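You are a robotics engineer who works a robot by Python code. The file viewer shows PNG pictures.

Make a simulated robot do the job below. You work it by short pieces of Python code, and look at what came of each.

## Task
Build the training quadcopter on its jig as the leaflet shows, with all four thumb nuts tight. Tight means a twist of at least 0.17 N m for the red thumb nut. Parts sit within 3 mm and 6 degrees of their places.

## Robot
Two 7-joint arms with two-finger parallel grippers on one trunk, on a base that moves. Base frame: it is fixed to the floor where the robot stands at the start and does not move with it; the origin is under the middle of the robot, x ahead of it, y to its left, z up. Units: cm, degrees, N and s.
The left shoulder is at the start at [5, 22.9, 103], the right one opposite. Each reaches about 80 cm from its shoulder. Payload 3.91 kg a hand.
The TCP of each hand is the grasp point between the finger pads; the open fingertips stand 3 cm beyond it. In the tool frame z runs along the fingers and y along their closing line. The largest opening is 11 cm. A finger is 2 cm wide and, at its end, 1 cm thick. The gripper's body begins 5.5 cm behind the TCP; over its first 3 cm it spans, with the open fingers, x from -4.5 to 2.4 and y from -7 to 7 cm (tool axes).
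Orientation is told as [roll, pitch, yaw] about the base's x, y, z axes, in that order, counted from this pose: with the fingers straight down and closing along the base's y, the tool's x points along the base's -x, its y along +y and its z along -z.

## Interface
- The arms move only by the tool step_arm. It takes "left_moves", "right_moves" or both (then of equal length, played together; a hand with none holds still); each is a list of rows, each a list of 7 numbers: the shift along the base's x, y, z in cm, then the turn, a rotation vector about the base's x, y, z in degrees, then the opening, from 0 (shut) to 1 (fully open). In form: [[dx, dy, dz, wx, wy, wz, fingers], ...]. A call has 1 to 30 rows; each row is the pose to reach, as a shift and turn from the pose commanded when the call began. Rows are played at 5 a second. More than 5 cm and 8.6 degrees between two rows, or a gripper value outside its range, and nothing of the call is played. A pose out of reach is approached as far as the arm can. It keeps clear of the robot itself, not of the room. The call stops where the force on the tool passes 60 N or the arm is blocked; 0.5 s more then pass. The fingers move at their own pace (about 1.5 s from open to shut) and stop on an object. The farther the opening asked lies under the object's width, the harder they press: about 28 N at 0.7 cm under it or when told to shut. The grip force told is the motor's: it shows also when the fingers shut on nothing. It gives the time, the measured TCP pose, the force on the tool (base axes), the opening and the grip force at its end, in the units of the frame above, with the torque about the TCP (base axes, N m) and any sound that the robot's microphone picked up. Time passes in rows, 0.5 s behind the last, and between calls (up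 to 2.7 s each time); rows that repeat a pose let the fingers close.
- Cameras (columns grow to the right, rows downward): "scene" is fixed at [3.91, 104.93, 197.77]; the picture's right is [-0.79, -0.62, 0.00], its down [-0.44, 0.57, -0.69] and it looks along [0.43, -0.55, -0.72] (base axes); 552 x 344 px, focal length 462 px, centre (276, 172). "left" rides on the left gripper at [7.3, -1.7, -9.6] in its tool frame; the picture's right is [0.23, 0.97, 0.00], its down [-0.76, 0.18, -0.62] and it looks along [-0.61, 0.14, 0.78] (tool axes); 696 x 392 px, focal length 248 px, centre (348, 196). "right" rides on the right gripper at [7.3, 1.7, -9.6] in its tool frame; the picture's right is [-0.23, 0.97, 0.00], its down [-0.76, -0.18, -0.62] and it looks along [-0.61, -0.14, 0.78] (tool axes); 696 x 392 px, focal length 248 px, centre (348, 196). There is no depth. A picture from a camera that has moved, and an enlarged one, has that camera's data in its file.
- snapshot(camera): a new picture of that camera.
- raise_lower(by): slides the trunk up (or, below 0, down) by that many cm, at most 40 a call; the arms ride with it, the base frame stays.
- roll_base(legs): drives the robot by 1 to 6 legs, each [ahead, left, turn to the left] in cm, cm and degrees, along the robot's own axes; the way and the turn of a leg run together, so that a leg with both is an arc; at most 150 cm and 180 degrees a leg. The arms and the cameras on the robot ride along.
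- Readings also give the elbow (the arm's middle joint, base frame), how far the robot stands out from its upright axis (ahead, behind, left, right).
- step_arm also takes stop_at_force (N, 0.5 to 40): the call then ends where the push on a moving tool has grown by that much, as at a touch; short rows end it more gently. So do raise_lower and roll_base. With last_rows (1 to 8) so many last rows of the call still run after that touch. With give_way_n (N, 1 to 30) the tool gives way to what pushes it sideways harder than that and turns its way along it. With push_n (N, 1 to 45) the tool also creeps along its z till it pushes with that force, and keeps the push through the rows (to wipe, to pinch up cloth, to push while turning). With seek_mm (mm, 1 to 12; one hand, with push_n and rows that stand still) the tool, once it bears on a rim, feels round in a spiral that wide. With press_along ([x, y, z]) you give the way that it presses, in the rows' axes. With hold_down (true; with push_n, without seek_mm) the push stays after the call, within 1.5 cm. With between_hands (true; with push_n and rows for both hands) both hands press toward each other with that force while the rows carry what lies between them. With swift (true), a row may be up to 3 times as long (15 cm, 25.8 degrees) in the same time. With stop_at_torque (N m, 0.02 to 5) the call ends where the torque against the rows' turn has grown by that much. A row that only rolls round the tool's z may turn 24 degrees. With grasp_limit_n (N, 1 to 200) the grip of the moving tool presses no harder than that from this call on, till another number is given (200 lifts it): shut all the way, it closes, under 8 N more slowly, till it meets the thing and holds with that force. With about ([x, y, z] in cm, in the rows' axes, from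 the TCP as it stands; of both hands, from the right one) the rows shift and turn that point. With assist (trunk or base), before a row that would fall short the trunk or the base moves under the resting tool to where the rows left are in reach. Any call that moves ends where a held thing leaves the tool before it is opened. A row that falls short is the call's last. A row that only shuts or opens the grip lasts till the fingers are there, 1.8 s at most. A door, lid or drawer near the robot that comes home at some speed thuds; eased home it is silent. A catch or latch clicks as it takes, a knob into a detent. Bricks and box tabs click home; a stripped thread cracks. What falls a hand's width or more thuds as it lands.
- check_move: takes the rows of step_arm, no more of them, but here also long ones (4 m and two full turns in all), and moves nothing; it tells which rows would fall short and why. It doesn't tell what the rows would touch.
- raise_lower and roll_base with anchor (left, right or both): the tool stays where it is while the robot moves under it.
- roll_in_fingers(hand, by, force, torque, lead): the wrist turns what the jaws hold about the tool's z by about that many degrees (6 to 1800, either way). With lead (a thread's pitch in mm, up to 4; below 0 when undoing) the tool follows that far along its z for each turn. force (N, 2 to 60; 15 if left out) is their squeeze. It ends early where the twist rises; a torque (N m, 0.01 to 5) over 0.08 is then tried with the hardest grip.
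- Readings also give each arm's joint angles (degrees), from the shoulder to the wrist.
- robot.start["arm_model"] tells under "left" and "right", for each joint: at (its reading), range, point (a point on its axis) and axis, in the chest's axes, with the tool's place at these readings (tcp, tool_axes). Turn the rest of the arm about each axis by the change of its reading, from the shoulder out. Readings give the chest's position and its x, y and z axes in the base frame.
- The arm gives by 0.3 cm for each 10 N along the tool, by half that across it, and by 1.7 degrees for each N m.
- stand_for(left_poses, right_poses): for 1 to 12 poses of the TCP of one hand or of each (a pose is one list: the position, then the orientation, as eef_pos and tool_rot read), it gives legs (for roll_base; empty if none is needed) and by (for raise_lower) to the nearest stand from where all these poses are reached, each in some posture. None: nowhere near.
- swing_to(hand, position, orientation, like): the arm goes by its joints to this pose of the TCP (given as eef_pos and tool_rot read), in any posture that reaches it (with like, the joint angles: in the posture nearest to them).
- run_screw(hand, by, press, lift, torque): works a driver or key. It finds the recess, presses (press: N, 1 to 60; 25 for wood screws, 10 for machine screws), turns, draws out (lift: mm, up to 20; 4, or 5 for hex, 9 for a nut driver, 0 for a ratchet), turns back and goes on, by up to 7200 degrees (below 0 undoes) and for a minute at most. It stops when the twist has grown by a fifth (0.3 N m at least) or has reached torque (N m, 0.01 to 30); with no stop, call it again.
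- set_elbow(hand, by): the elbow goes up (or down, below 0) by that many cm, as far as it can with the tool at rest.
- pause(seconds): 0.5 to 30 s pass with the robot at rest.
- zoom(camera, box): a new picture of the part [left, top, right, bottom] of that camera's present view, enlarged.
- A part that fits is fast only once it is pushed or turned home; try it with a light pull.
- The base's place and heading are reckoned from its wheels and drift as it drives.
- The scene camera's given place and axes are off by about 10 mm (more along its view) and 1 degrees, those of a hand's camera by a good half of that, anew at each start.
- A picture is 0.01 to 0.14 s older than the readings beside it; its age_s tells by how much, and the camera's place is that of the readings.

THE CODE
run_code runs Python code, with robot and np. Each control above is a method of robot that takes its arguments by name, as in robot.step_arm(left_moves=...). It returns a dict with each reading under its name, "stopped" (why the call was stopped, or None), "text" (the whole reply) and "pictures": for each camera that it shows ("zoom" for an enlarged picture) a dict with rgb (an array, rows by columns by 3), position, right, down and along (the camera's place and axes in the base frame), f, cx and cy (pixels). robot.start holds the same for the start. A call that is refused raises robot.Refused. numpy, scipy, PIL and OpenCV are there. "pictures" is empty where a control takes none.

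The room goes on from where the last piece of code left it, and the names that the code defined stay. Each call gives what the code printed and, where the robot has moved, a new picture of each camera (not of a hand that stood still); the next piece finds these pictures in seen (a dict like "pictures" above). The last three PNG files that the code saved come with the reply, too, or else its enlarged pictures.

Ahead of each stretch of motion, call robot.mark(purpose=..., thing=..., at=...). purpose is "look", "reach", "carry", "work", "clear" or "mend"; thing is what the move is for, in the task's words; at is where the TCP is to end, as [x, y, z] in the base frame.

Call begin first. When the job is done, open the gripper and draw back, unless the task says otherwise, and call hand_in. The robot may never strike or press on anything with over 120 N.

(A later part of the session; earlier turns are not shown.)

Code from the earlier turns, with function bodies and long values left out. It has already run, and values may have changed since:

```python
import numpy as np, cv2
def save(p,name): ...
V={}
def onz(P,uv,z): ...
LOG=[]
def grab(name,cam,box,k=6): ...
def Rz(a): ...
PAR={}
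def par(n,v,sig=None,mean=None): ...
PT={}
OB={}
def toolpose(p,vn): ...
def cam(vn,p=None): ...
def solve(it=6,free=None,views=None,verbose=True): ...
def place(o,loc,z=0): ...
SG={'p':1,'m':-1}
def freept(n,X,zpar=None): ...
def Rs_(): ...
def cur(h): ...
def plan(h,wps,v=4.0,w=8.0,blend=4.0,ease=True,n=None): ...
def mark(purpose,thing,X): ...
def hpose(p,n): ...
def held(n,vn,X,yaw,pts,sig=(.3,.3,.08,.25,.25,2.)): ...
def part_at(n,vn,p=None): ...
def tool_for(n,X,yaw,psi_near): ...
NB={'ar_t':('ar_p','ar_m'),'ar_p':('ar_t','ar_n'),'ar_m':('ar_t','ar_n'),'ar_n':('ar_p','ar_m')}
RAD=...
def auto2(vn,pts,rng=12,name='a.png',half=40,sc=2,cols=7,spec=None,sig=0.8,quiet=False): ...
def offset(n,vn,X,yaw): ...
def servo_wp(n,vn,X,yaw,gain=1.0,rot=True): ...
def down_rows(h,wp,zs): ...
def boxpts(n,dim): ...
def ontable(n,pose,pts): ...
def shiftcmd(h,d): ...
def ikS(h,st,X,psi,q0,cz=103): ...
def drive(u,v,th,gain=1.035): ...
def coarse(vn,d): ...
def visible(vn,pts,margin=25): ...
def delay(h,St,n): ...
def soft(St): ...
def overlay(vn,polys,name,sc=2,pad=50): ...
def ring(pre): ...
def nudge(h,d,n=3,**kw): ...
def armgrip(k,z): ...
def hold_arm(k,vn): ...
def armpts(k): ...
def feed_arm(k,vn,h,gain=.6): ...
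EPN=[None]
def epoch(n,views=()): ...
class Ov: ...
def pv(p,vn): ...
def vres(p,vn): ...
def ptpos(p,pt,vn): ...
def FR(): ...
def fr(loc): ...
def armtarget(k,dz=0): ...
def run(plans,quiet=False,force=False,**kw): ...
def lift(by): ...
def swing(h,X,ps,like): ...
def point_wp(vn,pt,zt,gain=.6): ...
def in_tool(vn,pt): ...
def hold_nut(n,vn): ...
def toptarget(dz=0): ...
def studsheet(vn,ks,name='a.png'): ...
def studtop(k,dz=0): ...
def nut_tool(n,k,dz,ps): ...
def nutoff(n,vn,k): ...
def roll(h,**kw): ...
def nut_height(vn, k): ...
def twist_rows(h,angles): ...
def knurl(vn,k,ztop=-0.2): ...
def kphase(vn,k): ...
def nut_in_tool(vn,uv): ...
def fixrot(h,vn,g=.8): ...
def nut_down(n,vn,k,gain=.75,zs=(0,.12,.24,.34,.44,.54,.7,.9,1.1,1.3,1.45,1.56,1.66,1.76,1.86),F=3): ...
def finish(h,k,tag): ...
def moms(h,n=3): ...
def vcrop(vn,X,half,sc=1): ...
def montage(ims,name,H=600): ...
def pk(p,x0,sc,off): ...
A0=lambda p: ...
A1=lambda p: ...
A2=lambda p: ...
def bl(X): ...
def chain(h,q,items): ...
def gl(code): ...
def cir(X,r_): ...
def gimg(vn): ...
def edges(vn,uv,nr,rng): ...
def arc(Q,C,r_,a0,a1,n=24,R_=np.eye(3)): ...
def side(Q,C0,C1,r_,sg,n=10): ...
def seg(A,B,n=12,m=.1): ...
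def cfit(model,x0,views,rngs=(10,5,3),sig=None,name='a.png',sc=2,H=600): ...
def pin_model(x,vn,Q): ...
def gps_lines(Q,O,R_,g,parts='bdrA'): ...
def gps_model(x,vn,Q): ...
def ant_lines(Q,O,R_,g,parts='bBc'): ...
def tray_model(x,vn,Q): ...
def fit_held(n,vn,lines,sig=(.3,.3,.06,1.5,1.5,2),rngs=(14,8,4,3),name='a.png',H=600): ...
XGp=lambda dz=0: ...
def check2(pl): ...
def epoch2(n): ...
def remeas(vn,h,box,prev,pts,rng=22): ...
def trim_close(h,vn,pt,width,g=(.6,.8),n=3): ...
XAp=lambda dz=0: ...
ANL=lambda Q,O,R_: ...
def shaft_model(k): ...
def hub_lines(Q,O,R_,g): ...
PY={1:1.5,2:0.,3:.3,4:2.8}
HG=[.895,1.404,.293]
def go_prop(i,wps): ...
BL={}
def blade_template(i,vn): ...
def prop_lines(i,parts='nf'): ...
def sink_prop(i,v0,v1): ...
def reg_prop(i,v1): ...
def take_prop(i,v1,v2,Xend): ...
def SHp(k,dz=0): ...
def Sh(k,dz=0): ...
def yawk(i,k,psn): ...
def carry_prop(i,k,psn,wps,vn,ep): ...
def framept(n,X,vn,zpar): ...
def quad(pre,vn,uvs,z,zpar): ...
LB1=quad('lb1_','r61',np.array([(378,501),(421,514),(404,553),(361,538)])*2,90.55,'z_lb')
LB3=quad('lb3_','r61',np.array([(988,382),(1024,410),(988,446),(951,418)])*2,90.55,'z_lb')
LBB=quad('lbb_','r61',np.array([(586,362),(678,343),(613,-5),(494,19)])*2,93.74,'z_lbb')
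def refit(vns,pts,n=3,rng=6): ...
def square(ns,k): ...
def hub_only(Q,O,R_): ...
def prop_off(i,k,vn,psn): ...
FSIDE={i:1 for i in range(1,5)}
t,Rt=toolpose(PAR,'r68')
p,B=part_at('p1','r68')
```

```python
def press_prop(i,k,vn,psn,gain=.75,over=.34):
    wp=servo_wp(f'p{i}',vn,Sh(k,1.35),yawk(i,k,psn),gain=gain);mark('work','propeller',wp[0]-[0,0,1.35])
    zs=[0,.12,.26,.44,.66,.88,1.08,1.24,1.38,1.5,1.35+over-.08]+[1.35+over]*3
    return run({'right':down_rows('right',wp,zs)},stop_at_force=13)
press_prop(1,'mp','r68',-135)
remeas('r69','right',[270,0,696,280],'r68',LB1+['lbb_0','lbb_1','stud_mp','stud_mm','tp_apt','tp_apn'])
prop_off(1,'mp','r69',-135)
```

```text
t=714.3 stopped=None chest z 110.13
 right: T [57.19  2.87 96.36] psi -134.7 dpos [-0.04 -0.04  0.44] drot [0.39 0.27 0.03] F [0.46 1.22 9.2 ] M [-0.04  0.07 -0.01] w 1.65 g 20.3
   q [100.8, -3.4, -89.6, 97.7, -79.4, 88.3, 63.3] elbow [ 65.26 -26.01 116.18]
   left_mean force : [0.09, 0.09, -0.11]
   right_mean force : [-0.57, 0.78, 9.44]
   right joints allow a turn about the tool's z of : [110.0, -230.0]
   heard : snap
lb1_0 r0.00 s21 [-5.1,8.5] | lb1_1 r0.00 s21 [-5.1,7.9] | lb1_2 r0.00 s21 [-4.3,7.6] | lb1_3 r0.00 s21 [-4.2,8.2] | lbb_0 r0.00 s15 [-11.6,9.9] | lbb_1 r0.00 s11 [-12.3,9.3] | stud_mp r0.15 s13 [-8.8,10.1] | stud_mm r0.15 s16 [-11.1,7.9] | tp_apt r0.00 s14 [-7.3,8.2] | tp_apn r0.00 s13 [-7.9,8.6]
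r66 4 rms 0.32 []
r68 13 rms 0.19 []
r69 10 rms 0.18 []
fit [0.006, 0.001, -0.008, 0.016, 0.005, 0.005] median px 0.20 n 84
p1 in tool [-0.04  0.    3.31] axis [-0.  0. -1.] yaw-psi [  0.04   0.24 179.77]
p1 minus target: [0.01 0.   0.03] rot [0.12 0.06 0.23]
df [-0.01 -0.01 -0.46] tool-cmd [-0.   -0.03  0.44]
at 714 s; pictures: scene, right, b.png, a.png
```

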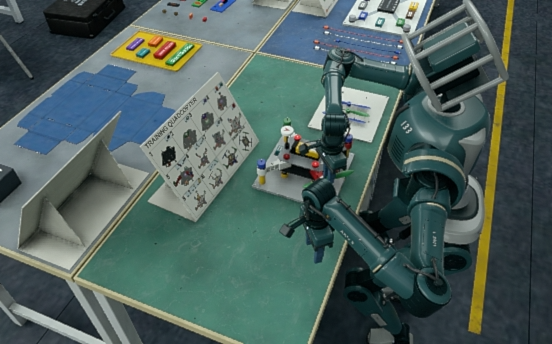

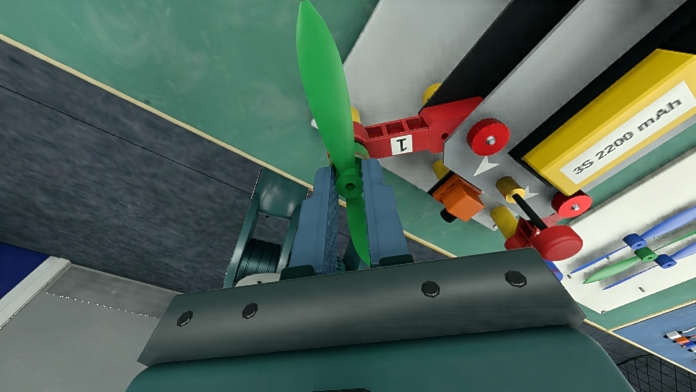

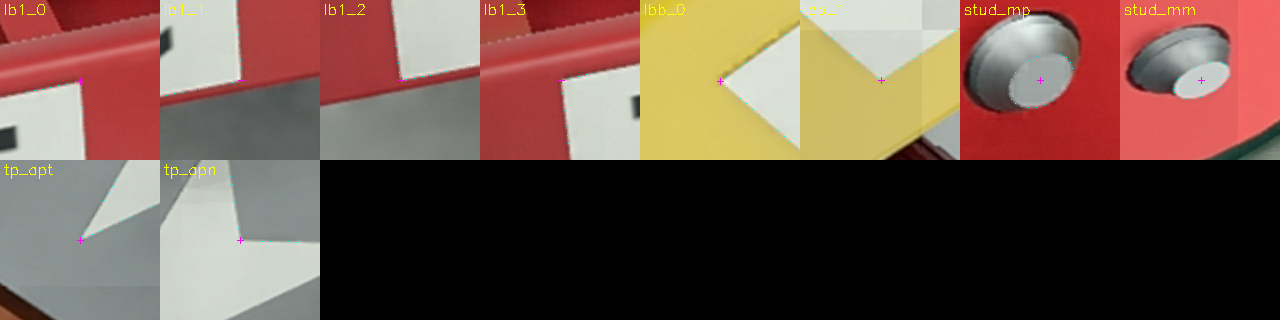

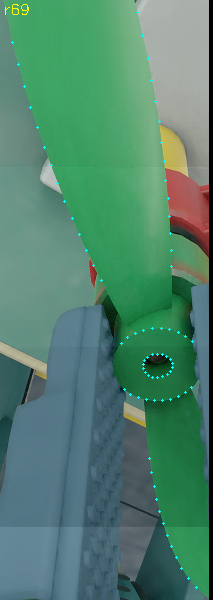

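```python
def pullcheck(h='right',want=1.4,k=23.):
    f=LOG[-1][h+'_mean force'][2];z0=LOG[-1][h+'_eef_pos'][2];dz=(f+want-.4)/k;heard=[]
    for it in range(3):
        pc,_=cur(h);zs=(-.6*dz,-.9*dz,-dz,-dz,-dz) if it==0 else (-dz,)*3
        r=run({h:down_rows(h,(pc,),zs)},quiet=True);f=r[h+'_mean force'][2];heard.append(r.get('heard'))
        print('pull',r[h+'_mean force'],'rise %.2f'%(r[h+'_eef_pos'][2]-z0),'heard',r.get('heard'))
        if f<-.8 or r.get('heard'): break
        dz=min(.15,(f+want)/k)
    return f,heard
pullcheck()
```

```text
pull [0.08, 0.87, 0.19] rise 0.01 heard None
pull [-0.13, -0.12, -2.75] rise 0.01 heard None
at 716 s; pictures: scene
```

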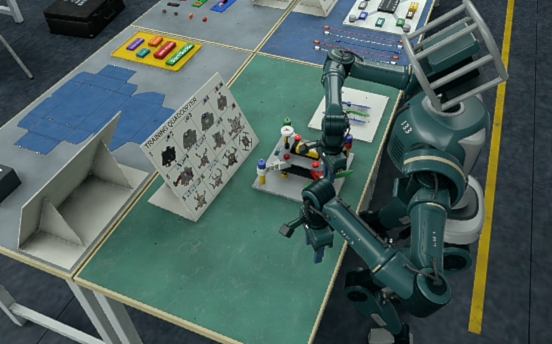

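```python
def let_go(w=3.0):
    p,_=cur('right');mark('clear','propeller',p+[0,0,5])
    r=run({'right':plan('right',[(p-[0,0,.08],None,w)],n=1)},quiet=True);print('heard',r.get('heard'),r['right_width'],r['right_wrist_force'])
let_go()
p,_=cur('right')
go_prop(2,[(p+[0,0,6.2],-137,3.0,(0,0)),([63,-30,101.5],-174,3.0)])
def hover_meas(i,vn,pts):
    grab(vn,'right',[130,0,660,280]);cam(vn)
    auto2(vn,pts,rng=22,name='b.png');solve(3);print(in_tool(vn,f'prop{i}'),toolpose(PAR,vn)[0]-cur('right')[0])
hover_meas(2,'r70',['prop2','prop3','prop4'])
```

```text
heard None 2.96 [0.0, 0.1, 0.1]
[[  57.2    2.9   97.8 -135.3]
 [  57.2    2.9  100.6 -136.3]
 [  57.7    0.1  102.5 -140.2]
 [  58.4   -3.9  102.3 -144.6]
 [  59.1   -7.8  102.2 -149.1]
 [  59.8  -11.8  102.1 -153.5]
 [  60.5  -15.7  102.  -157.9]
 [  61.2  -19.6  101.8 -162.4]
 [  61.9  -23.6  101.7 -166.8]
 [  62.6  -27.5  101.6 -171.2]
 [  63.1  -31.2  100.4 -174.7]
 [  63.5  -34.2   97.7 -176.5]
 [  63.9  -37.2   95.1 -178.2]
 [  64.2  -39.9   92.2 -179.8]
 [  64.2  -40.3   89.6 -180. ]
 [  64.2  -40.3   88.4 -180. ]]
t=720.9 stopped=None chest z 109.98
 right: T [ 64.41 -40.33  88.45] psi -179.5 dpos [ 0.2  -0.07  0.05] drot [0.3  0.1  0.49] F [ 0.56 -0.58  0.7 ] M [ 0.    0.   -0.01] w 2.96 g 0.2
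   q [88.5, 83.2, -93.6, 129.4, -93.1, 86.0, 53.6] elbow [ 45.42 -63.31 109.78]
   right joints allow a turn about the tool's z of : [110.0, -220.0]
prop2 r0.29 s8 [-3.1,-0.8] | prop3 r0.29 s13 [-5.3,-1.3] | prop4 r0.29 s15 [-7.8,-0.9]
r68 13 rms 0.19 []
r69 10 rms 0.18 []
r70 3 rms 0.23 []
[-0.11 -0.15  4.3 ] [ 0.11 -0.16  0.11]
at 721 s; pictures: scene, right, b.png
```

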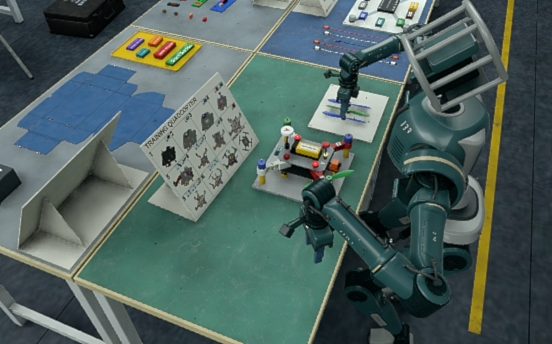

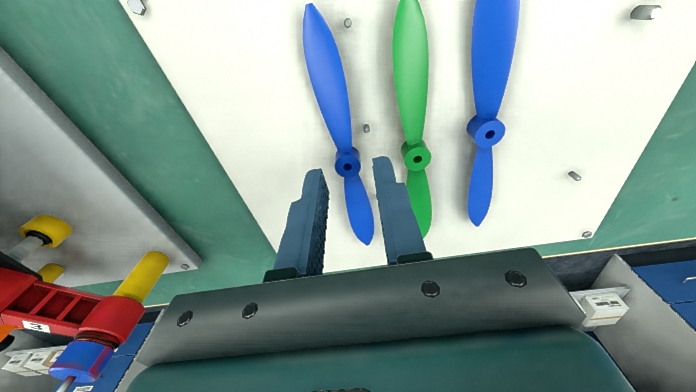

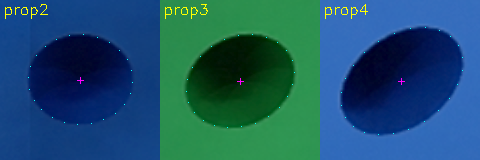

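```python
def sink_prop(i,v0,v1,pts):
    fixrot('right',v0);t,Rt=toolpose(PAR,v0);pc,_=cur('right');c=PT[f'prop{i}'](PAR)
    wr=pc+(np.r_[c[:2],86.06]-t)*[.7,.7,1]
    run({'right':plan('right',[(wr,-180+PY[i],None,(0,0))],v=.8)})
    grab(v1,'right',[270,0,660,280]);cam(v1);PAR['v_'+v1][:]=PAR['v_'+v0]
    auto2(v1,pts,rng=24,name='b.png');solve(3);print(in_tool(v1,f'prop{i}'));reg_prop(i,v1)
sink_prop(2,'r70','r71',['prop2','prop3','prop4'])
```

```text
t=722.3 stopped=None chest z 109.98
 right: T [ 64.26 -40.18  86.  ] psi 179.8 dpos [ 0.14 -0.04  0.05] drot [-0.3   0.   -0.21] F [0.17 0.58 1.  ] M [0.01 0.01 0.  ] w 2.96 g 0.1
   q [85.0, 82.3, -95.6, 129.4, -97.4, 82.5, 55.3] elbow [ 45.65 -63.17 109.34]
   right joints allow a turn about the tool's z of : [110.0, -220.0]
prop2 r0.29 s8 [-3.3,2.4] | prop3 r0.29 s12 [0.6,3.1] | prop4 r0.29 s14 [5.7,3.4]
r69 10 rms 0.18 []
r70 3 rms 0.27 []
r71 3 rms 0.34 []
[0.07 0.05 1.69]
n 14 mid [-0.04 -0.03 -0.03 -0.03 -0.02]
f 12 mid [-0.    0.02  0.03  0.06]
[0.07 0.05 3.1 ]
at 722 s; pictures: scene, right, b.png
```

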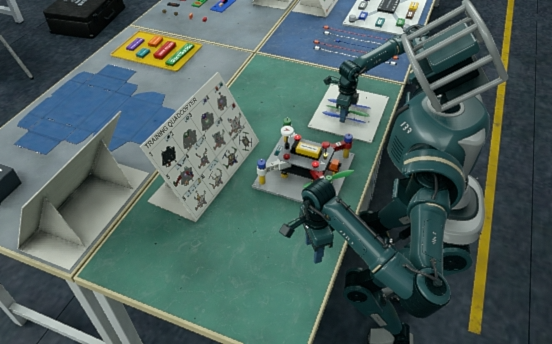

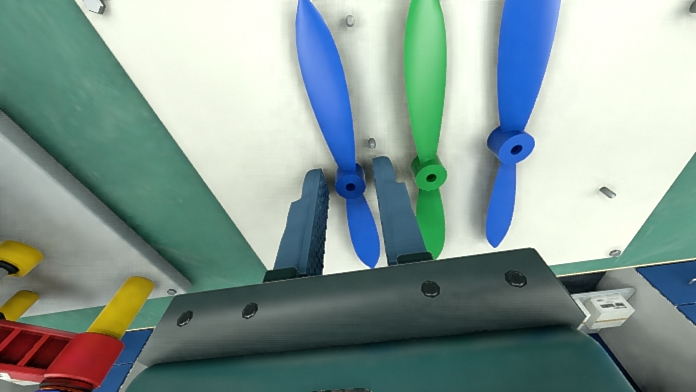

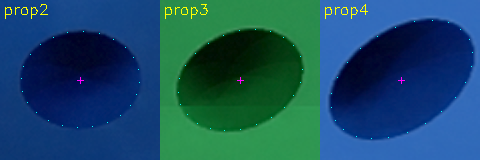

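```python
def take_prop(i,v1,v2,v3,pts,Xend):
    d=in_tool(v1,f'prop{i}');t,Rt=toolpose(PAR,v1);pc,_=cur('right');dd=Rt@np.array([d[0]*.4,d[1]*.6,0]);dd[2]=max(0,1.88-d[2])
    rows=[plan('right',[(pc+dd,None,w)],n=1) for w in ((2.5,1.1,1.1,1.1) if dd[2]>.08 else (1.1,)*3)]
    if dd[2]<=.08:
        for r_ in rows: r_[:,2]=pc[2]
    run({'right':np.vstack(rows)})
    grab(v2,'right',[270,0,660,280]);cam(v2);PAR['v_'+v2][:]=PAR['v_'+v1]
    auto2(v2,pts,rng=20,name='b.png');solve(3)
    held(f'p{i}',v2,np.r_[PT[f'prop{i}'](PAR)[:2],82.8],PY[i],{},(.3,.3,.08,.25,.25,2.));print(hpose(PAR,f'p{i}')[0])
    p,_=cur('right');mark('carry','propeller',Xend)
    run({'right':down_rows('right',(p,),(-.2,-.55,-1.1,-1.8))},stop_at_force=12)
    grab(v3,'right',[270,0,430,280]);cam(v3)
    fit_held(f'p{i}',v3,lambda Q,O,R_:prop_lines(i,'n')(Q,O,R_)+[O+BL[i]['f'][1]@R_.T],sig=(.3,.3,.05,1,3,4),rngs=(16,8,5,3),H=700)
take_prop(2,'r71','r72','r73',['prop2','prop3','prop4'],Sh('pp',3.3))
```

```text
t=723.4 stopped=None chest z 109.98
 right: T [ 64.18 -40.17  85.97] psi 179.8 dpos [ 0.03  0.   -0.17] drot [-0.2   0.   -0.21] F [-0.33 -0.42 -0.1 ] M [ 0.03  0.01 -0.02] w 1.67 g 19.9
   q [85.1, 82.4, -95.4, 129.4, -97.2, 82.7, 55.3] elbow [ 45.44 -63.32 109.16]
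   left_mean force : [-0.18, 0.05, -0.14]
   right_mean force : [0.05, 0.06, -0.04]
   right joints allow a turn about the tool's z of : [110.0, -220.0]
prop2 r0.29 s7 [11.2,2.1] | prop3 r0.29 s14 [10.2,-1.4] | prop4 r0.29 s15 [5.5,0.9]
r70 3 rms 0.28 []
r71 3 rms 0.38 []
r72 3 rms 1.11 []
[0.1  0.01 3.16]
t=724.8 stopped=None chest z 109.98
 right: T [ 64.35 -40.16  87.95] psi 179.8 dpos [0.2  0.01 0.01] drot [-0.2   0.   -0.21] F [ 0.55 -0.26  0.5 ] M [ 0.03 -0.04  0.01] w 1.67 g 19.5
   q [86.9, 82.7, -93.3, 129.8, -94.5, 85.5, 55.0] elbow [ 45.57 -63.44 109.87]
   right joints allow a turn about the tool's z of : [110.0, -220.0]
fit [-0.06, -0.003, 0.054, -0.369, -0.256, 0.009] median px 0.28 n 83
p2 in tool [0.04 0.01 3.22] axis [ 0.01 -0.   -1.  ] yaw-psi [   0.47    0.08 -179.79]
at 725 s; pictures: scene, right, b.png, a.png
```

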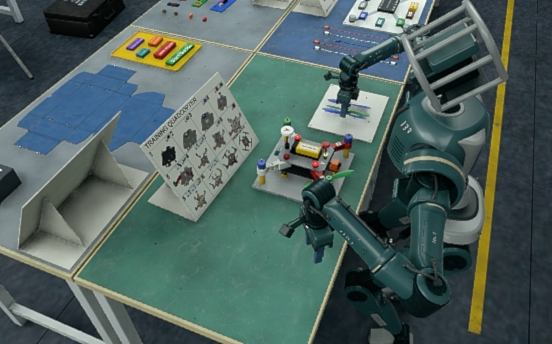

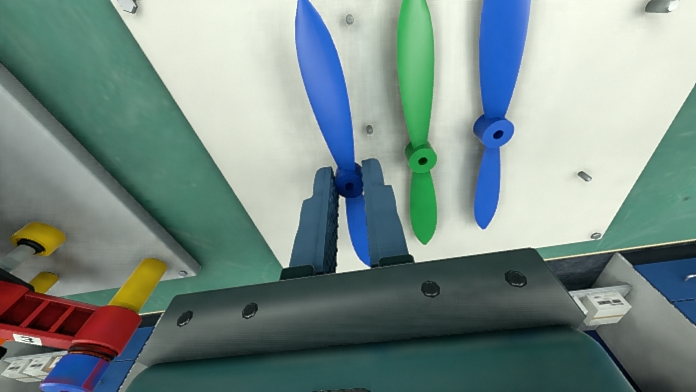

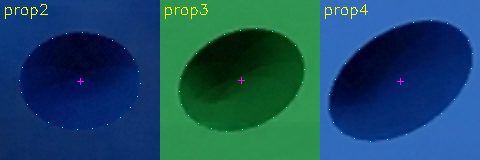

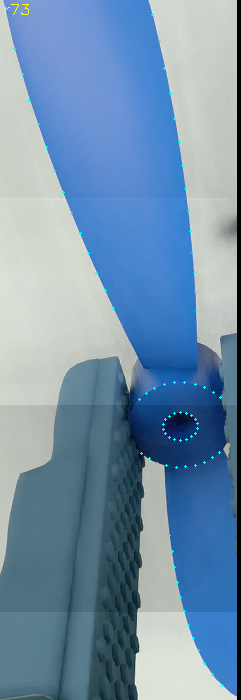

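```python
OB['r72'].pop('prop2');solve(2,verbose=0)
p,_=cur('right')
carry_prop(2,'pp',-225,lambda X,ps:[([p[0]+1.5,p[1]+5,103],-185),([X[0]-.7,X[1]-2,103.8],ps+2)],'r74','l')
```

```text
[79.77  2.98 97.83] -225.31042239073105 [-0.18 -0.24] -45.105037306834134
[[  64.3  -39.7   89.2 -180.4]
 [  64.5  -38.9   91.9 -181.3]
 [  64.9  -37.6   95.6 -182.5]
 [  65.3  -36.4   99.3 -183.8]
 [  66.   -34.3  102.5 -185.9]
 [  67.3  -30.7  103.1 -189.7]
 [  68.7  -27.   103.2 -193.7]
 [  70.1  -23.3  103.3 -197.6]
 [  71.4  -19.6  103.3 -201.5]
 [  72.8  -15.9  103.4 -205.5]
 [  74.2  -12.2  103.5 -209.4]
 [  75.6   -8.4  103.6 -213.3]
 [  77.    -4.7  103.7 -217.3]
 [  78.3   -1.   103.7 -221.2]
 [  79.4    1.8  101.4 -224.1]
 [  79.6    2.6   99.  -224.9]
 [  79.8    3.    97.8 -225.3]]
t=728.9 stopped=None chest z 110.08
 right: T [79.88  2.95 98.04] psi 134.5 dpos [ 0.1  -0.03  0.21] drot [-0.11  0.1  -0.19] F [-0.48  0.14 -0.7 ] M [ 0.01 -0.01  0.  ] w 1.67 g 19.5
   q [99.2, -10.5, -92.8, 43.5, -80.7, 93.6, 107.2] elbow [ 63.84 -22.57 114.66]
   right joints allow a turn about the tool's z of : [60.0, -280.0]
at 729 s; pictures: scene, right, a.png
```

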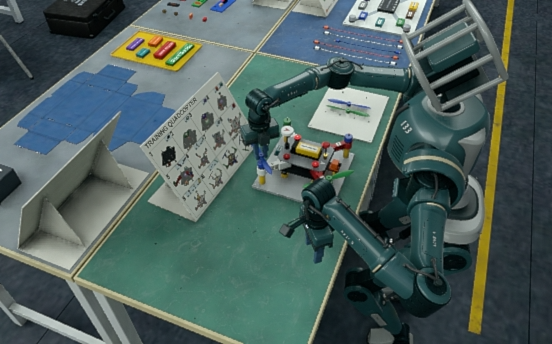

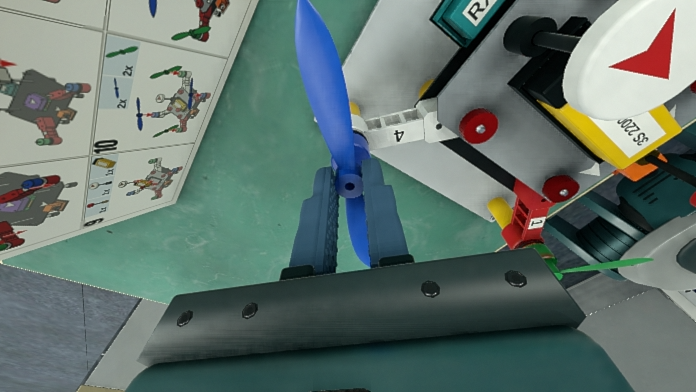

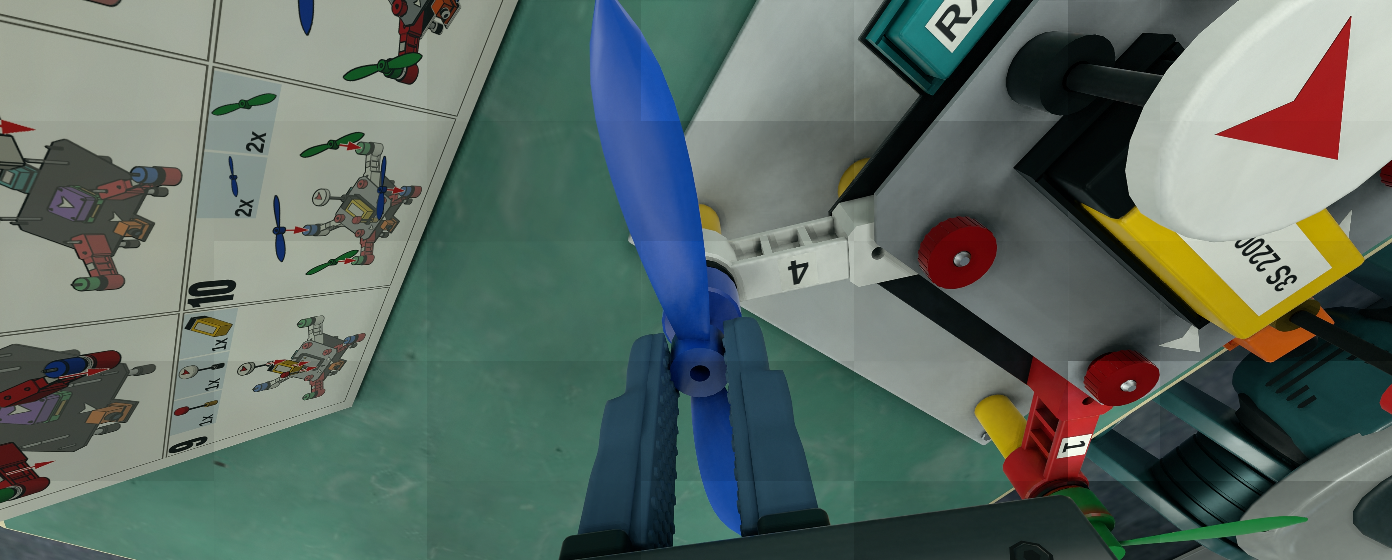

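```python
RAD['hl_']=([.245],1)
framept('hl_pp',onz(cam('r54'),np.array([647,445])*2.,90.5),'r54','z_hl');framept('hl_pm',onz(cam('r54'),np.array([1105,346])*2.,90.5),'r54','z_hl')
for vn,ks in(('r54',['hl_pp','hl_pm']),('r55',['hl_pp','hl_pm']),('r45',['hl_pm']),('l53',['hl_pm'])): auto2(vn,ks,rng=14,name=None)
solve(3,verbose=0);print(PAR['F_hl_pp'],PAR['F_hl_pm'],PAR['z_hl']+PAR['fz'])
def motor_model(k,parts):
    def m(x,vn,Q):
        T_=ptpos(PAR,'sh_'+k,vn);return [arc(Q,T_-[0,0,x[1]],x[0],110,250,20),side(Q,T_-[0,0,x[1]+.2],T_-[0,0,2.],x[2],1),side(Q,T_-[0,0,x[1]+.2],T_-[0,0,2.],x[2],-1)]
    return m
MOT=cfit(motor_model('pp',0),[1.6,1.2,1.6],['r54','r55'],rngs=(10,5,3),name=None)
P74=['stud_pp','stud_mp','hl_pp','lbb_0','lbb_1','tp_app']+LB1
auto2('r74',P74,rng=22,name='b.png',cols=5);solve(3)
prop_off(2,'pp','r74',-225)
T_=ptpos(PAR,'sh_pp','r74');overlay('r74',[cir(T_-[0,0,1.2],1.59),cir(T_-[0,0,2.4],1.59)],'c.png',2,30)
```

```text
hl_pp r0.24 s13 [2.6,0.5] | hl_pm r0.24 s14 [1.6,1.7]
hl_pp r0.24 s11 [2.7,0.8] | hl_pm r0.24 s13 [1.8,2.0]
hl_pm r0.24 s10 [2.3,3.2]
hl_pm r0.24 s10 [5.8,-0.7]
[6.58 6.58] [ 6.58 -6.64] [90.62]
fit [1.172, 0.958, 1.63] median px 0.40 n 29
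stud_pp r0.15 s11 [9.1,3.5] | stud_mp r0.15 s13 [7.8,2.3] | hl_pp r0.24 s14 [8.1,3.3] | lbb_0 r0.00 s15 [9.7,3.1] | lbb_1 r0.00 s16 [10.0,3.3] | tp_app r0.00 s14 [8.0,2.2] | lb1_0 r0.00 s22 [6.5,1.0] | lb1_1 r0.00 s23 [6.5,1.1] | lb1_2 r0.00 s22 [6.5,1.1] | lb1_3 r0.00 s21 [6.4,1.1]
r71 3 rms 0.34 []
r72 2 rms 0.59 []
r74 10 rms 0.19 []
fit [0.011, -0.003, -0.01, 0.052, 0.01, -0.009] median px 0.22 n 84
p2 in tool [0.05 0.   3.21] axis [ 0.01  0.   -1.  ] yaw-psi [   0.45   -0.01 -179.78]
p2 minus target: [ 0.18 -0.08  1.71] rot [-0.04  0.05 -0.23]
df [-0.01 -0.   -0.41] tool-cmd [ 0.15 -0.05  0.09]
at 729 s; pictures: b.png, a.png, c.png
```

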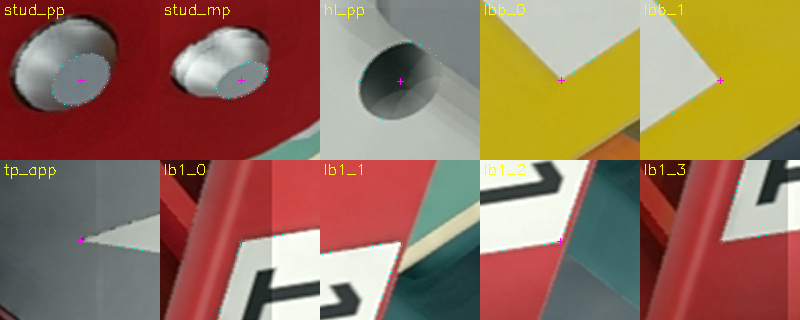

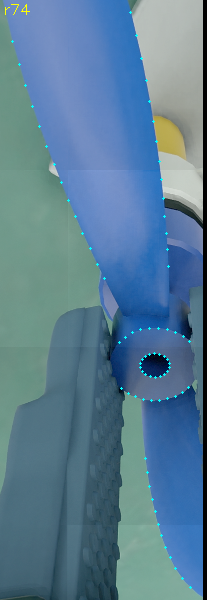

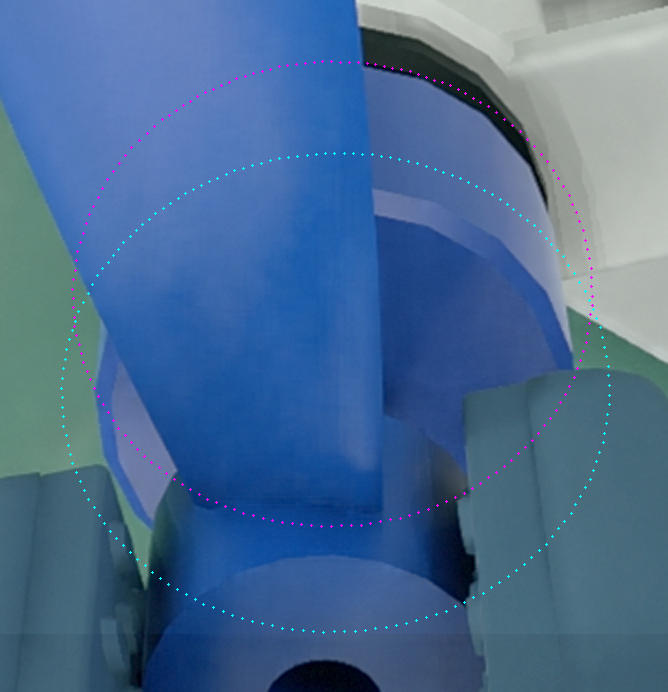

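```python
def step_prop(i,k,vn,psn,v2,pts,box=[270,0,696,280]):
    wp=servo_wp(f'p{i}',vn,Sh(k,1.38),yawk(i,k,psn),gain=.85)
    run({'right':down_rows('right',wp,(-.1,0))})
    remeas(v2,'right',box,vn,pts);return prop_off(i,k,v2,psn)
step_prop(2,'pp','r74',-225,'r75',P74)
```

```text
t=729.6 stopped=None chest z 110.08
 right: T [79.74  3.02 97.45] psi 134.6 dpos [ 0.11 -0.02 -0.06] drot [-0.14  0.15 -0.29] F [ 0.14 -0.25  0.2 ] M [0.01 0.02 0.05] w 1.67 g 19.8
   q [98.8, -10.4, -93.0, 44.2, -80.8, 93.2, 107.7] elbow [ 64.07 -22.72 114.38]
   right joints allow a turn about the tool's z of : [60.0, -280.0]
stud_pp r0.15 s11 [-0.8,-3.4] | stud_mp r0.15 s12 [-0.7,-2.8] | hl_pp r0.24 s14 [-0.8,-2.7] | lbb_0 r0.00 s16 [-0.9,-4.0] | lbb_1 r0.00 s16 [-1.2,-4.1] | tp_app r0.00 s15 [-0.2,-2.7] | lb1_0 r0.00 s22 [-0.2,-2.6] | lb1_1 r0.00 s22 [-0.1,-2.6] | lb1_2 r0.00 s21 [-0.2,-2.1] | lb1_3 r0.00 s21 [-0.3,-2.1]
r72 2 rms 0.59 []
r74 10 rms 0.17 []
r75 10 rms 0.18 []
fit [0.002, 0.0, -0.003, 0.009, 0.006, -0.002] median px 0.18 n 84
p2 in tool [0.05 0.   3.2 ] axis [ 0.  0. -1.] yaw-psi [   0.44   -0.02 -179.78]
p2 minus target: [-0.02  0.02  1.31] rot [-0.02  0.11 -0.21]
df [-0.01 -0.   -0.41] tool-cmd [ 0.1  -0.02  0.01]
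at 730 s; pictures: scene, right, b.png, a.png
```

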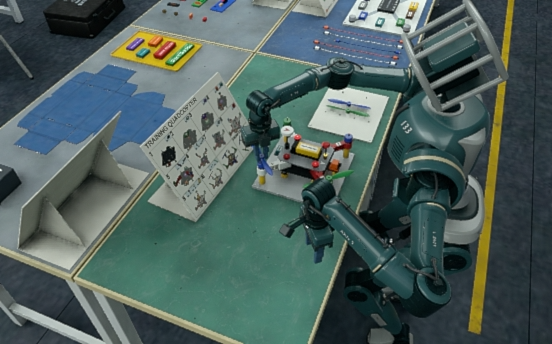

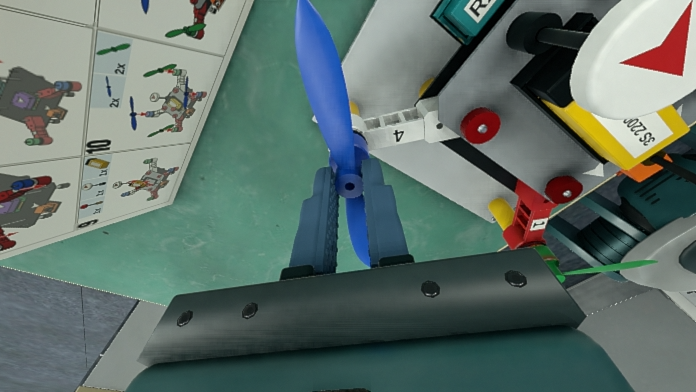

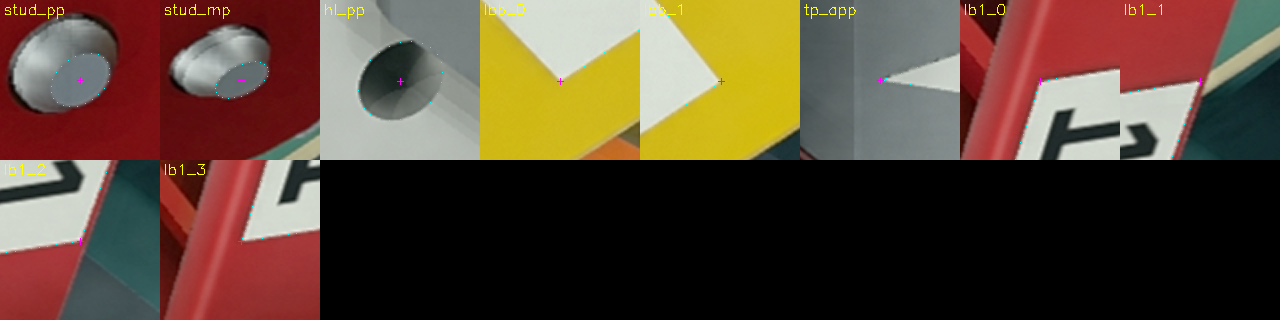

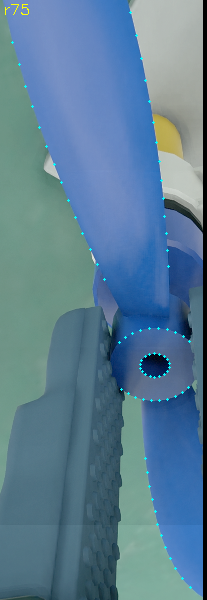

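```python
def press_prop(i,k,vn,psn,gain=.75,over=.34,h0=1.35):
    wp=servo_wp(f'p{i}',vn,Sh(k,h0),yawk(i,k,psn),gain=gain);mark('work','propeller',wp[0]-[0,0,h0])
    hs=[z for z in(1.35,1.23,1.09,.91,.69,.47,.27,.11,-.03,-.15,-over+.08) if z<=h0+1e-6]+[-over]*3
    return run({'right':down_rows('right',wp,h0-np.array(hs))},stop_at_force=13)
r=press_prop(2,'pp','r75',-225,h0=1.23,over=.38)
remeas('r76','right',[270,0,696,280],'r75',P74);prop_off(2,'pp','r76',-225)
if r.get('heard')=='snap' and not r['stopped']: pullcheck(want=1.2)
```

```text
t=732.4 stopped=None chest z 110.09
 right: T [79.91  3.09 96.18] psi 134.5 dpos [0.27 0.06 0.36] drot [-0.01  0.23 -0.54] F [-0.59 -0.25  7.6 ] M [-0.01  0.09  0.02] w 1.67 g 20.4
   q [97.5, -10.1, -93.6, 45.0, -81.4, 91.8, 108.1] elbow [ 64.26 -22.6  114.15]
   left_mean force : [0.07, 0.17, -0.11]
   right_mean force : [0.3, 0.72, 8.65]
   right joints allow a turn about the tool's z of : [60.0, -280.0]
   heard : snap
stud_pp r0.15 s10 [-21.3,1.2] | stud_mp r0.15 s12 [-19.3,-0.6] | hl_pp r0.24 s13 [-17.9,1.3] | lbb_0 r0.00 s14 [22.6,15.7] | lbb_1 outside | tp_app r0.00 s14 [-19.0,-0.1] | lb1_0 r0.00 s22 [-14.6,-1.3] | lb1_1 r0.00 s21 [-14.9,-1.3] | lb1_2 r0.00 s20 [-14.8,-1.0] | lb1_3 r0.00 s21 [-14.5,-1.0]
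r74 10 rms 0.25 []
r75 10 rms 0.32 []
r76 9 rms 13.16 [('lbb_0', [-53.1, -16.8]), ('tp_app', [2.7, 0.5])]
fit [-0.0, 0.001, -0.002, -0.04, -0.085, 0.003] median px 0.21 n 84
p2 in tool [0.05 0.01 3.2 ] axis [ 0.01 -0.   -1.  ] yaw-psi [   0.58    0.04 -179.79]
p2 minus target: [-0.07  0.03 -0.07] rot [ 0.27  0.22 -0.22]
df [-0.01 -0.   -0.4 ] tool-cmd [ 0.06 -0.    0.33]
pull [1.78, 2.19, 0.42] rise 0.00 heard None
pull [1.55, 2.49, -2.29] rise 0.00 heard None
at 734 s; pictures: scene, right, b.png, a.png
```

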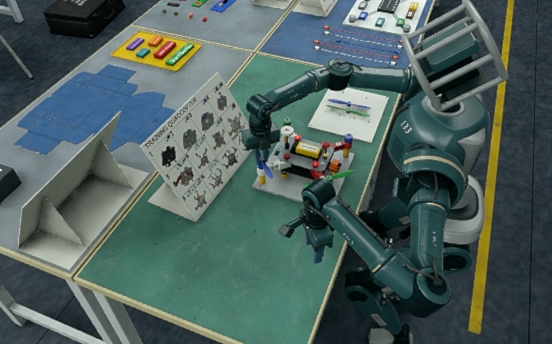

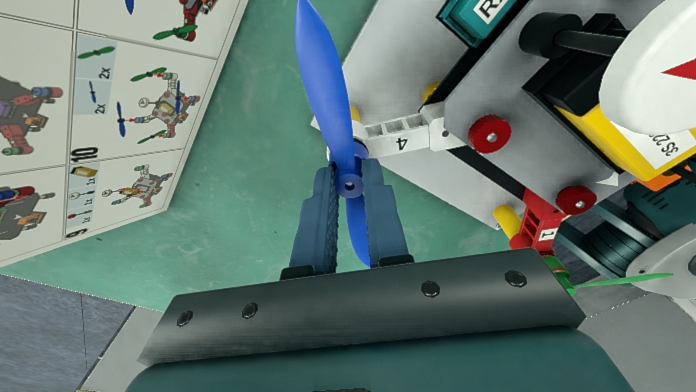

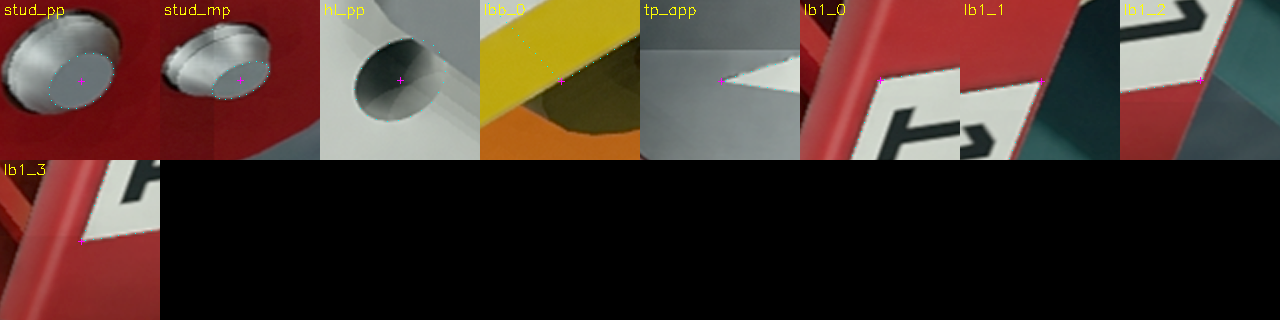

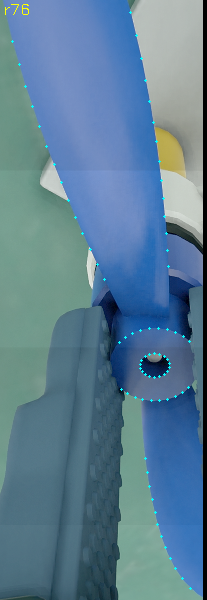

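```python
OB['r76'].pop('lbb_0');solve(3,verbose=0);offset('p2','r76',Sh('pp'),yawk(2,'pp',-225))
let_go()
p,_=cur('right')
go_prop(3,[(p+[0,0,7.5],-224,3.0,(0,0)),([73.5,-15,103],-206,3.0),([66,-38,99],-184,3.0)])
hover_meas(3,'r77',['prop3','prop4'])
```

```text
p2 minus target: [-0.02  0.02 -0.01] rot [ 0.11  0.13 -0.24]
heard None 2.98 [0.6, -0.1, 0.0]
[[  79.6    3.    97.6 -224.8]
 [  79.6    3.   100.4 -224.4]
 [  79.1    1.6  103.6 -222.6]
 [  77.9   -2.2  103.5 -218.8]
 [  76.6   -5.9  103.4 -215.1]
 [  75.3   -9.7  103.2 -211.3]
 [  74.   -13.5  103.1 -207.5]
 [  72.8  -17.2  102.6 -203.9]
 [  71.6  -20.9  102.  -200.3]
 [  70.3  -24.7  101.3 -196.7]
 [  69.1  -28.4  100.7 -193.2]
 [  67.9  -32.1  100.  -189.6]
 [  66.7  -35.9   99.4 -186. ]
 [  65.6  -39.3   97.8 -183.2]
 [  64.7  -42.1   95.1 -181.5]
 [  63.9  -44.6   92.1 -179.9]
 [  63.8  -44.9   89.6 -179.7]
 [  63.8  -44.9   88.4 -179.7]]
t=739.4 stopped=None chest z 110.08
 right: T [ 64.03 -44.97  88.61] psi 179.8 dpos [ 0.21 -0.08  0.21] drot [-0.1 -0.1 -0.5] F [ 0.14 -0.25 -0.3 ] M [-0.02 -0.02 -0.01] w 2.98 g 0.1
   q [85.6, 91.0, -91.1, 127.5, -93.3, 85.6, 44.3] elbow [ 41.36 -64.51 110.12]
   right joints allow a turn about the tool's z of : [120.0, -210.0]
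prop3 r0.29 s10 [-7.3,-1.7] | prop4 r0.29 s13 [-6.2,-1.5]
r75 10 rms 0.16 []
r76 8 rms 0.22 []
r77 2 rms 0.40 []
[-0.1  -0.22  4.36] [ 0.09 -0.21  0.17]
at 739 s; pictures: scene, right, b.png
```

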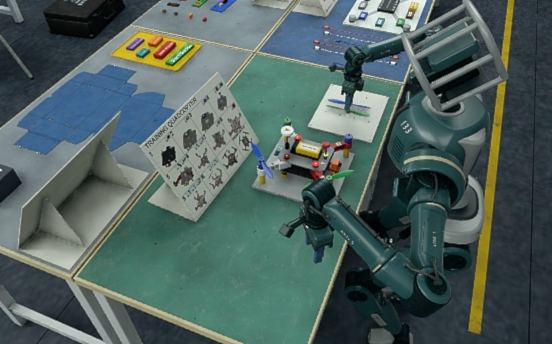

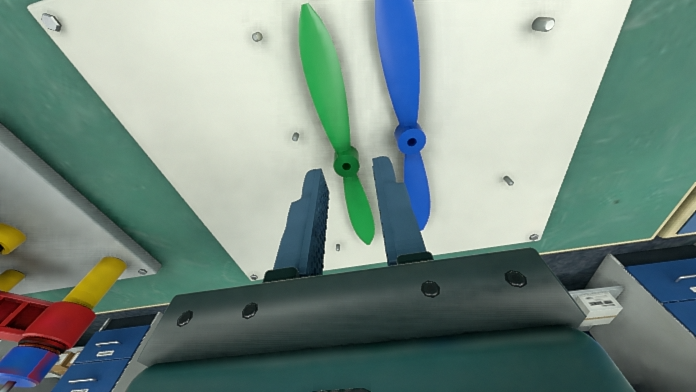

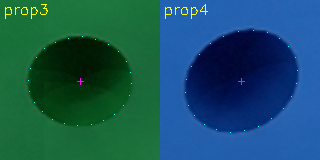

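```python
def sink_prop(i,v0,v1,pts):
    fixrot('right',v0);t,Rt=toolpose(PAR,v0);pc,_=cur('right');c=PT[f'prop{i}'](PAR)
    wr=pc+(np.r_[c[:2],86.16]-t)*[.6,.6,1]
    run({'right':plan('right',[(wr,-180+PY[i],None,(0,0))],v=.8)})
    grab(v1,'right',[230,0,660,280]);cam(v1);PAR['v_'+v1][:]=PAR['v_'+v0]
    auto2(v1,pts,rng=24,name='b.png');solve(3);print(in_tool(v1,f'prop{i}'));reg_prop(i,v1)
sink_prop(3,'r77','r78',['prop3','prop4'])
PG={'pg_a':(59.33,-56.5),'pg_g':(69.34,-56.47),'pg_1':(72.0,-41.86),'pg_2':(66.2,-41.9)}
ims=[]
for vn in('r70','r77','r78'):
    row=[]
    for k,xy in PG.items():
        c,o=vcrop(vn,np.r_[xy,83.8],70);im=np.zeros((140,140,3),np.uint8);im[:c.shape[0],:c.shape[1]]=c[:140,:140];im=cv2.resize(im,(280,280));cv2.drawMarker(im,(140,140),(255,0,255),0,8);row.append(im)
    ims.append(np.hstack(row))
save(np.vstack(ims),'a.png')
```

```text
t=740.9 stopped=None chest z 110.08
 right: T [ 63.83 -44.96  86.04] psi -179.6 dpos [ 0.07 -0.19  0.05] drot [ 0.2  -0.2   0.09] F [ 0.1  -0.03  0.3 ] M [-0.01 -0.02  0.  ] w 2.98 g 0.0
   q [82.5, 90.3, -93.2, 127.1, -96.5, 81.3, 44.5] elbow [ 41.31 -64.57 109.86]
   right joints allow a turn about the tool's z of : [120.0, -210.0]
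prop3 r0.29 s10 [10.1,1.2] | prop4 r0.29 s12 [9.8,1.5]
r76 8 rms 0.22 []
r77 2 rms 0.41 []
r78 2 rms 0.06 []
[-0.   -0.06  1.83]
n 14 mid [0.04 0.04 0.03 0.02 0.02]
f 12 mid [ 0.01  0.   -0.02 -0.05]
[-0.01 -0.06  3.23]
at 741 s; pictures: scene, right, b.png, a.png
```

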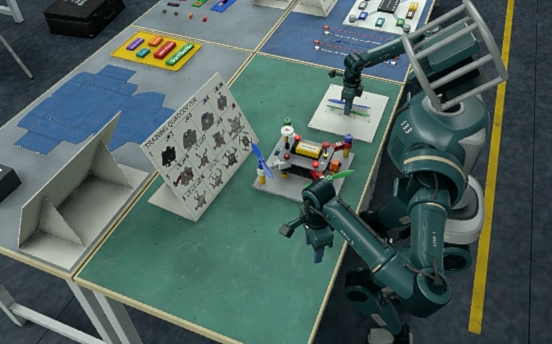

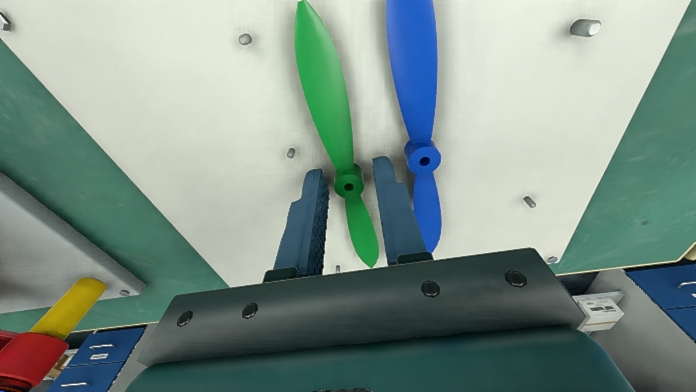

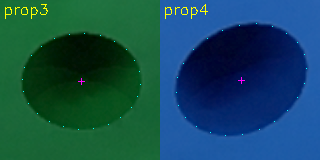

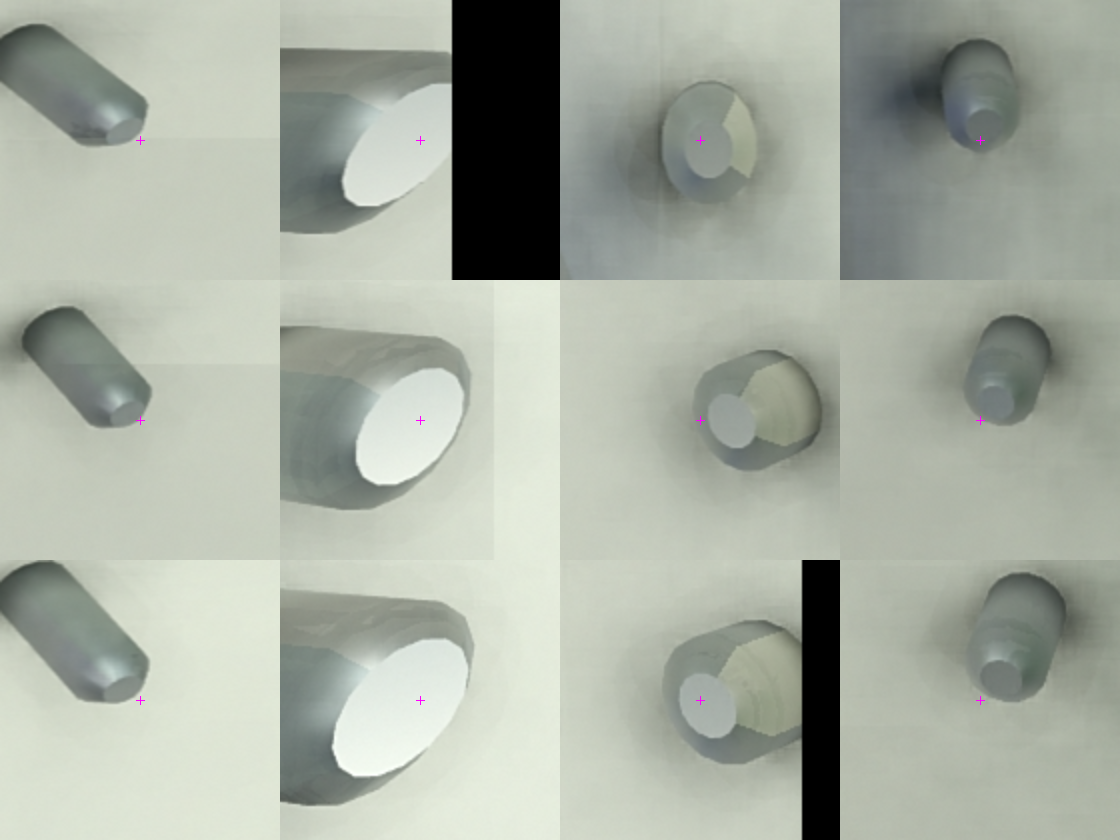

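```python
RAD['pg_g']=([.2],0)
for k in('pg_a','pg_1','pg_2'): RAD[k]=([.1],0)
for k,xy in PG.items(): freept(k,np.r_[xy,83.7],'z_pg')
auto2('r70',['pg_a','pg_1','pg_2'],rng=12,name=None);auto2('r77',list(PG),rng=16,name=None);solve(3,verbose=0)
auto2('r71',['pg_a','pg_1','pg_2'],rng=10,name=None);auto2('r78',list(PG),rng=10,name='c.png');solve(3);print(PAR['z_pg']);print(in_tool('r78','prop3'));reg_prop(3,'r78')
def take_prop(i,v1,v3,Xend):
    trim_close('right',v1,f'prop{i}',1.1,g=(.3,.5))
    p,_=cur('right');mark('carry','propeller',Xend)
    run({'right':down_rows('right',(p,),(-.4,-1.1,-1.8))})
    grab(v3,'right',[270,0,430,280]);cam(v3)
    fit_held(f'p{i}',v3,lambda Q,O,R_:prop_lines(i,'n')(Q,O,R_)+[O+BL[i]['f'][1]@R_.T],sig=(.3,.3,.05,1,3,4),rngs=(16,8,5,3),H=700)
take_prop(3,'r78','r79',Sh('pm',3.3))
```

```text
pg_a r0.10 s8 [-2.1,-0.1] | pg_1 r0.10 s5 [4.3,5.1] | pg_2 r0.10 s4 [2.3,-3.2]
pg_a r0.10 s8 [-2.1,1.7] | pg_g r0.20 s13 [2.3,3.8] | pg_1 r0.10 s7 [12.3,1.2] | pg_2 r0.10 s4 [8.8,-1.0]
pg_a r0.10 s8 [5.4,2.2] | pg_1 r0.10 s5 [0.2,-0.8] | pg_2 r0.10 s5 [-1.7,-2.4]
pg_a r0.10 s9 [-1.5,1.3] | pg_g r0.20 s12 [1.4,3.6] | pg_1 r0.10 s8 [2.0,1.1] | pg_2 r0.10 s6 [-0.8,-1.8]
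r76 8 rms 0.22 []
r77 6 rms 1.29 [('pg_2', [-2.6, -2.9])]
r78 6 rms 0.36 []
[83.56]
[-0.02 -0.06  1.85]
n 14 mid [0.05 0.04 0.04 0.03 0.03]
f 12 mid [ 0.01  0.   -0.02 -0.05]
[-0.02 -0.06  3.25]
t=742.1 stopped=None chest z 110.08
 right: T [ 63.98 -44.81  85.99] psi -179.6 dpos [ 0.23 -0.07  0.  ] drot [ 0.2  -0.2   0.09] F [-0.03 -0.82  0.6 ] M [ 0.02 -0.01 -0.01] w 1.67 g 20.1
   q [82.4, 90.3, -93.2, 127.2, -96.6, 81.3, 44.7] elbow [ 41.38 -64.32 109.98]
   left_mean force : [0.23, -0.05, 0.28]
   right_mean force : [-0.14, 0.19, 0.13]
   right joints allow a turn about the tool's z of : [120.0, -210.0]
t=743.1 stopped=None chest z 110.08
 right: T [ 63.9  -44.86  87.77] psi -179.6 dpos [ 0.14 -0.13 -0.02] drot [ 0.2  -0.2   0.09] F [ 0.3 -0.4 -0.6] M [0.02 0.01 0.  ] w 1.67 g 19.7
   q [84.0, 90.6, -90.9, 127.6, -94.2, 84.3, 44.5] elbow [ 41.58 -64.3  109.93]
   right joints allow a turn about the tool's z of : [120.0, -210.0]
fit [0.031, 0.073, -0.011, -0.369, -0.053, -0.035] median px 0.29 n 84
p3 in tool [0.01 0.02 3.24] axis [ 0.   -0.01 -1.  ] yaw-psi [ -0.31  -0.79 179.89]
at 743 s; pictures: scene, right, c.png, a.png
```

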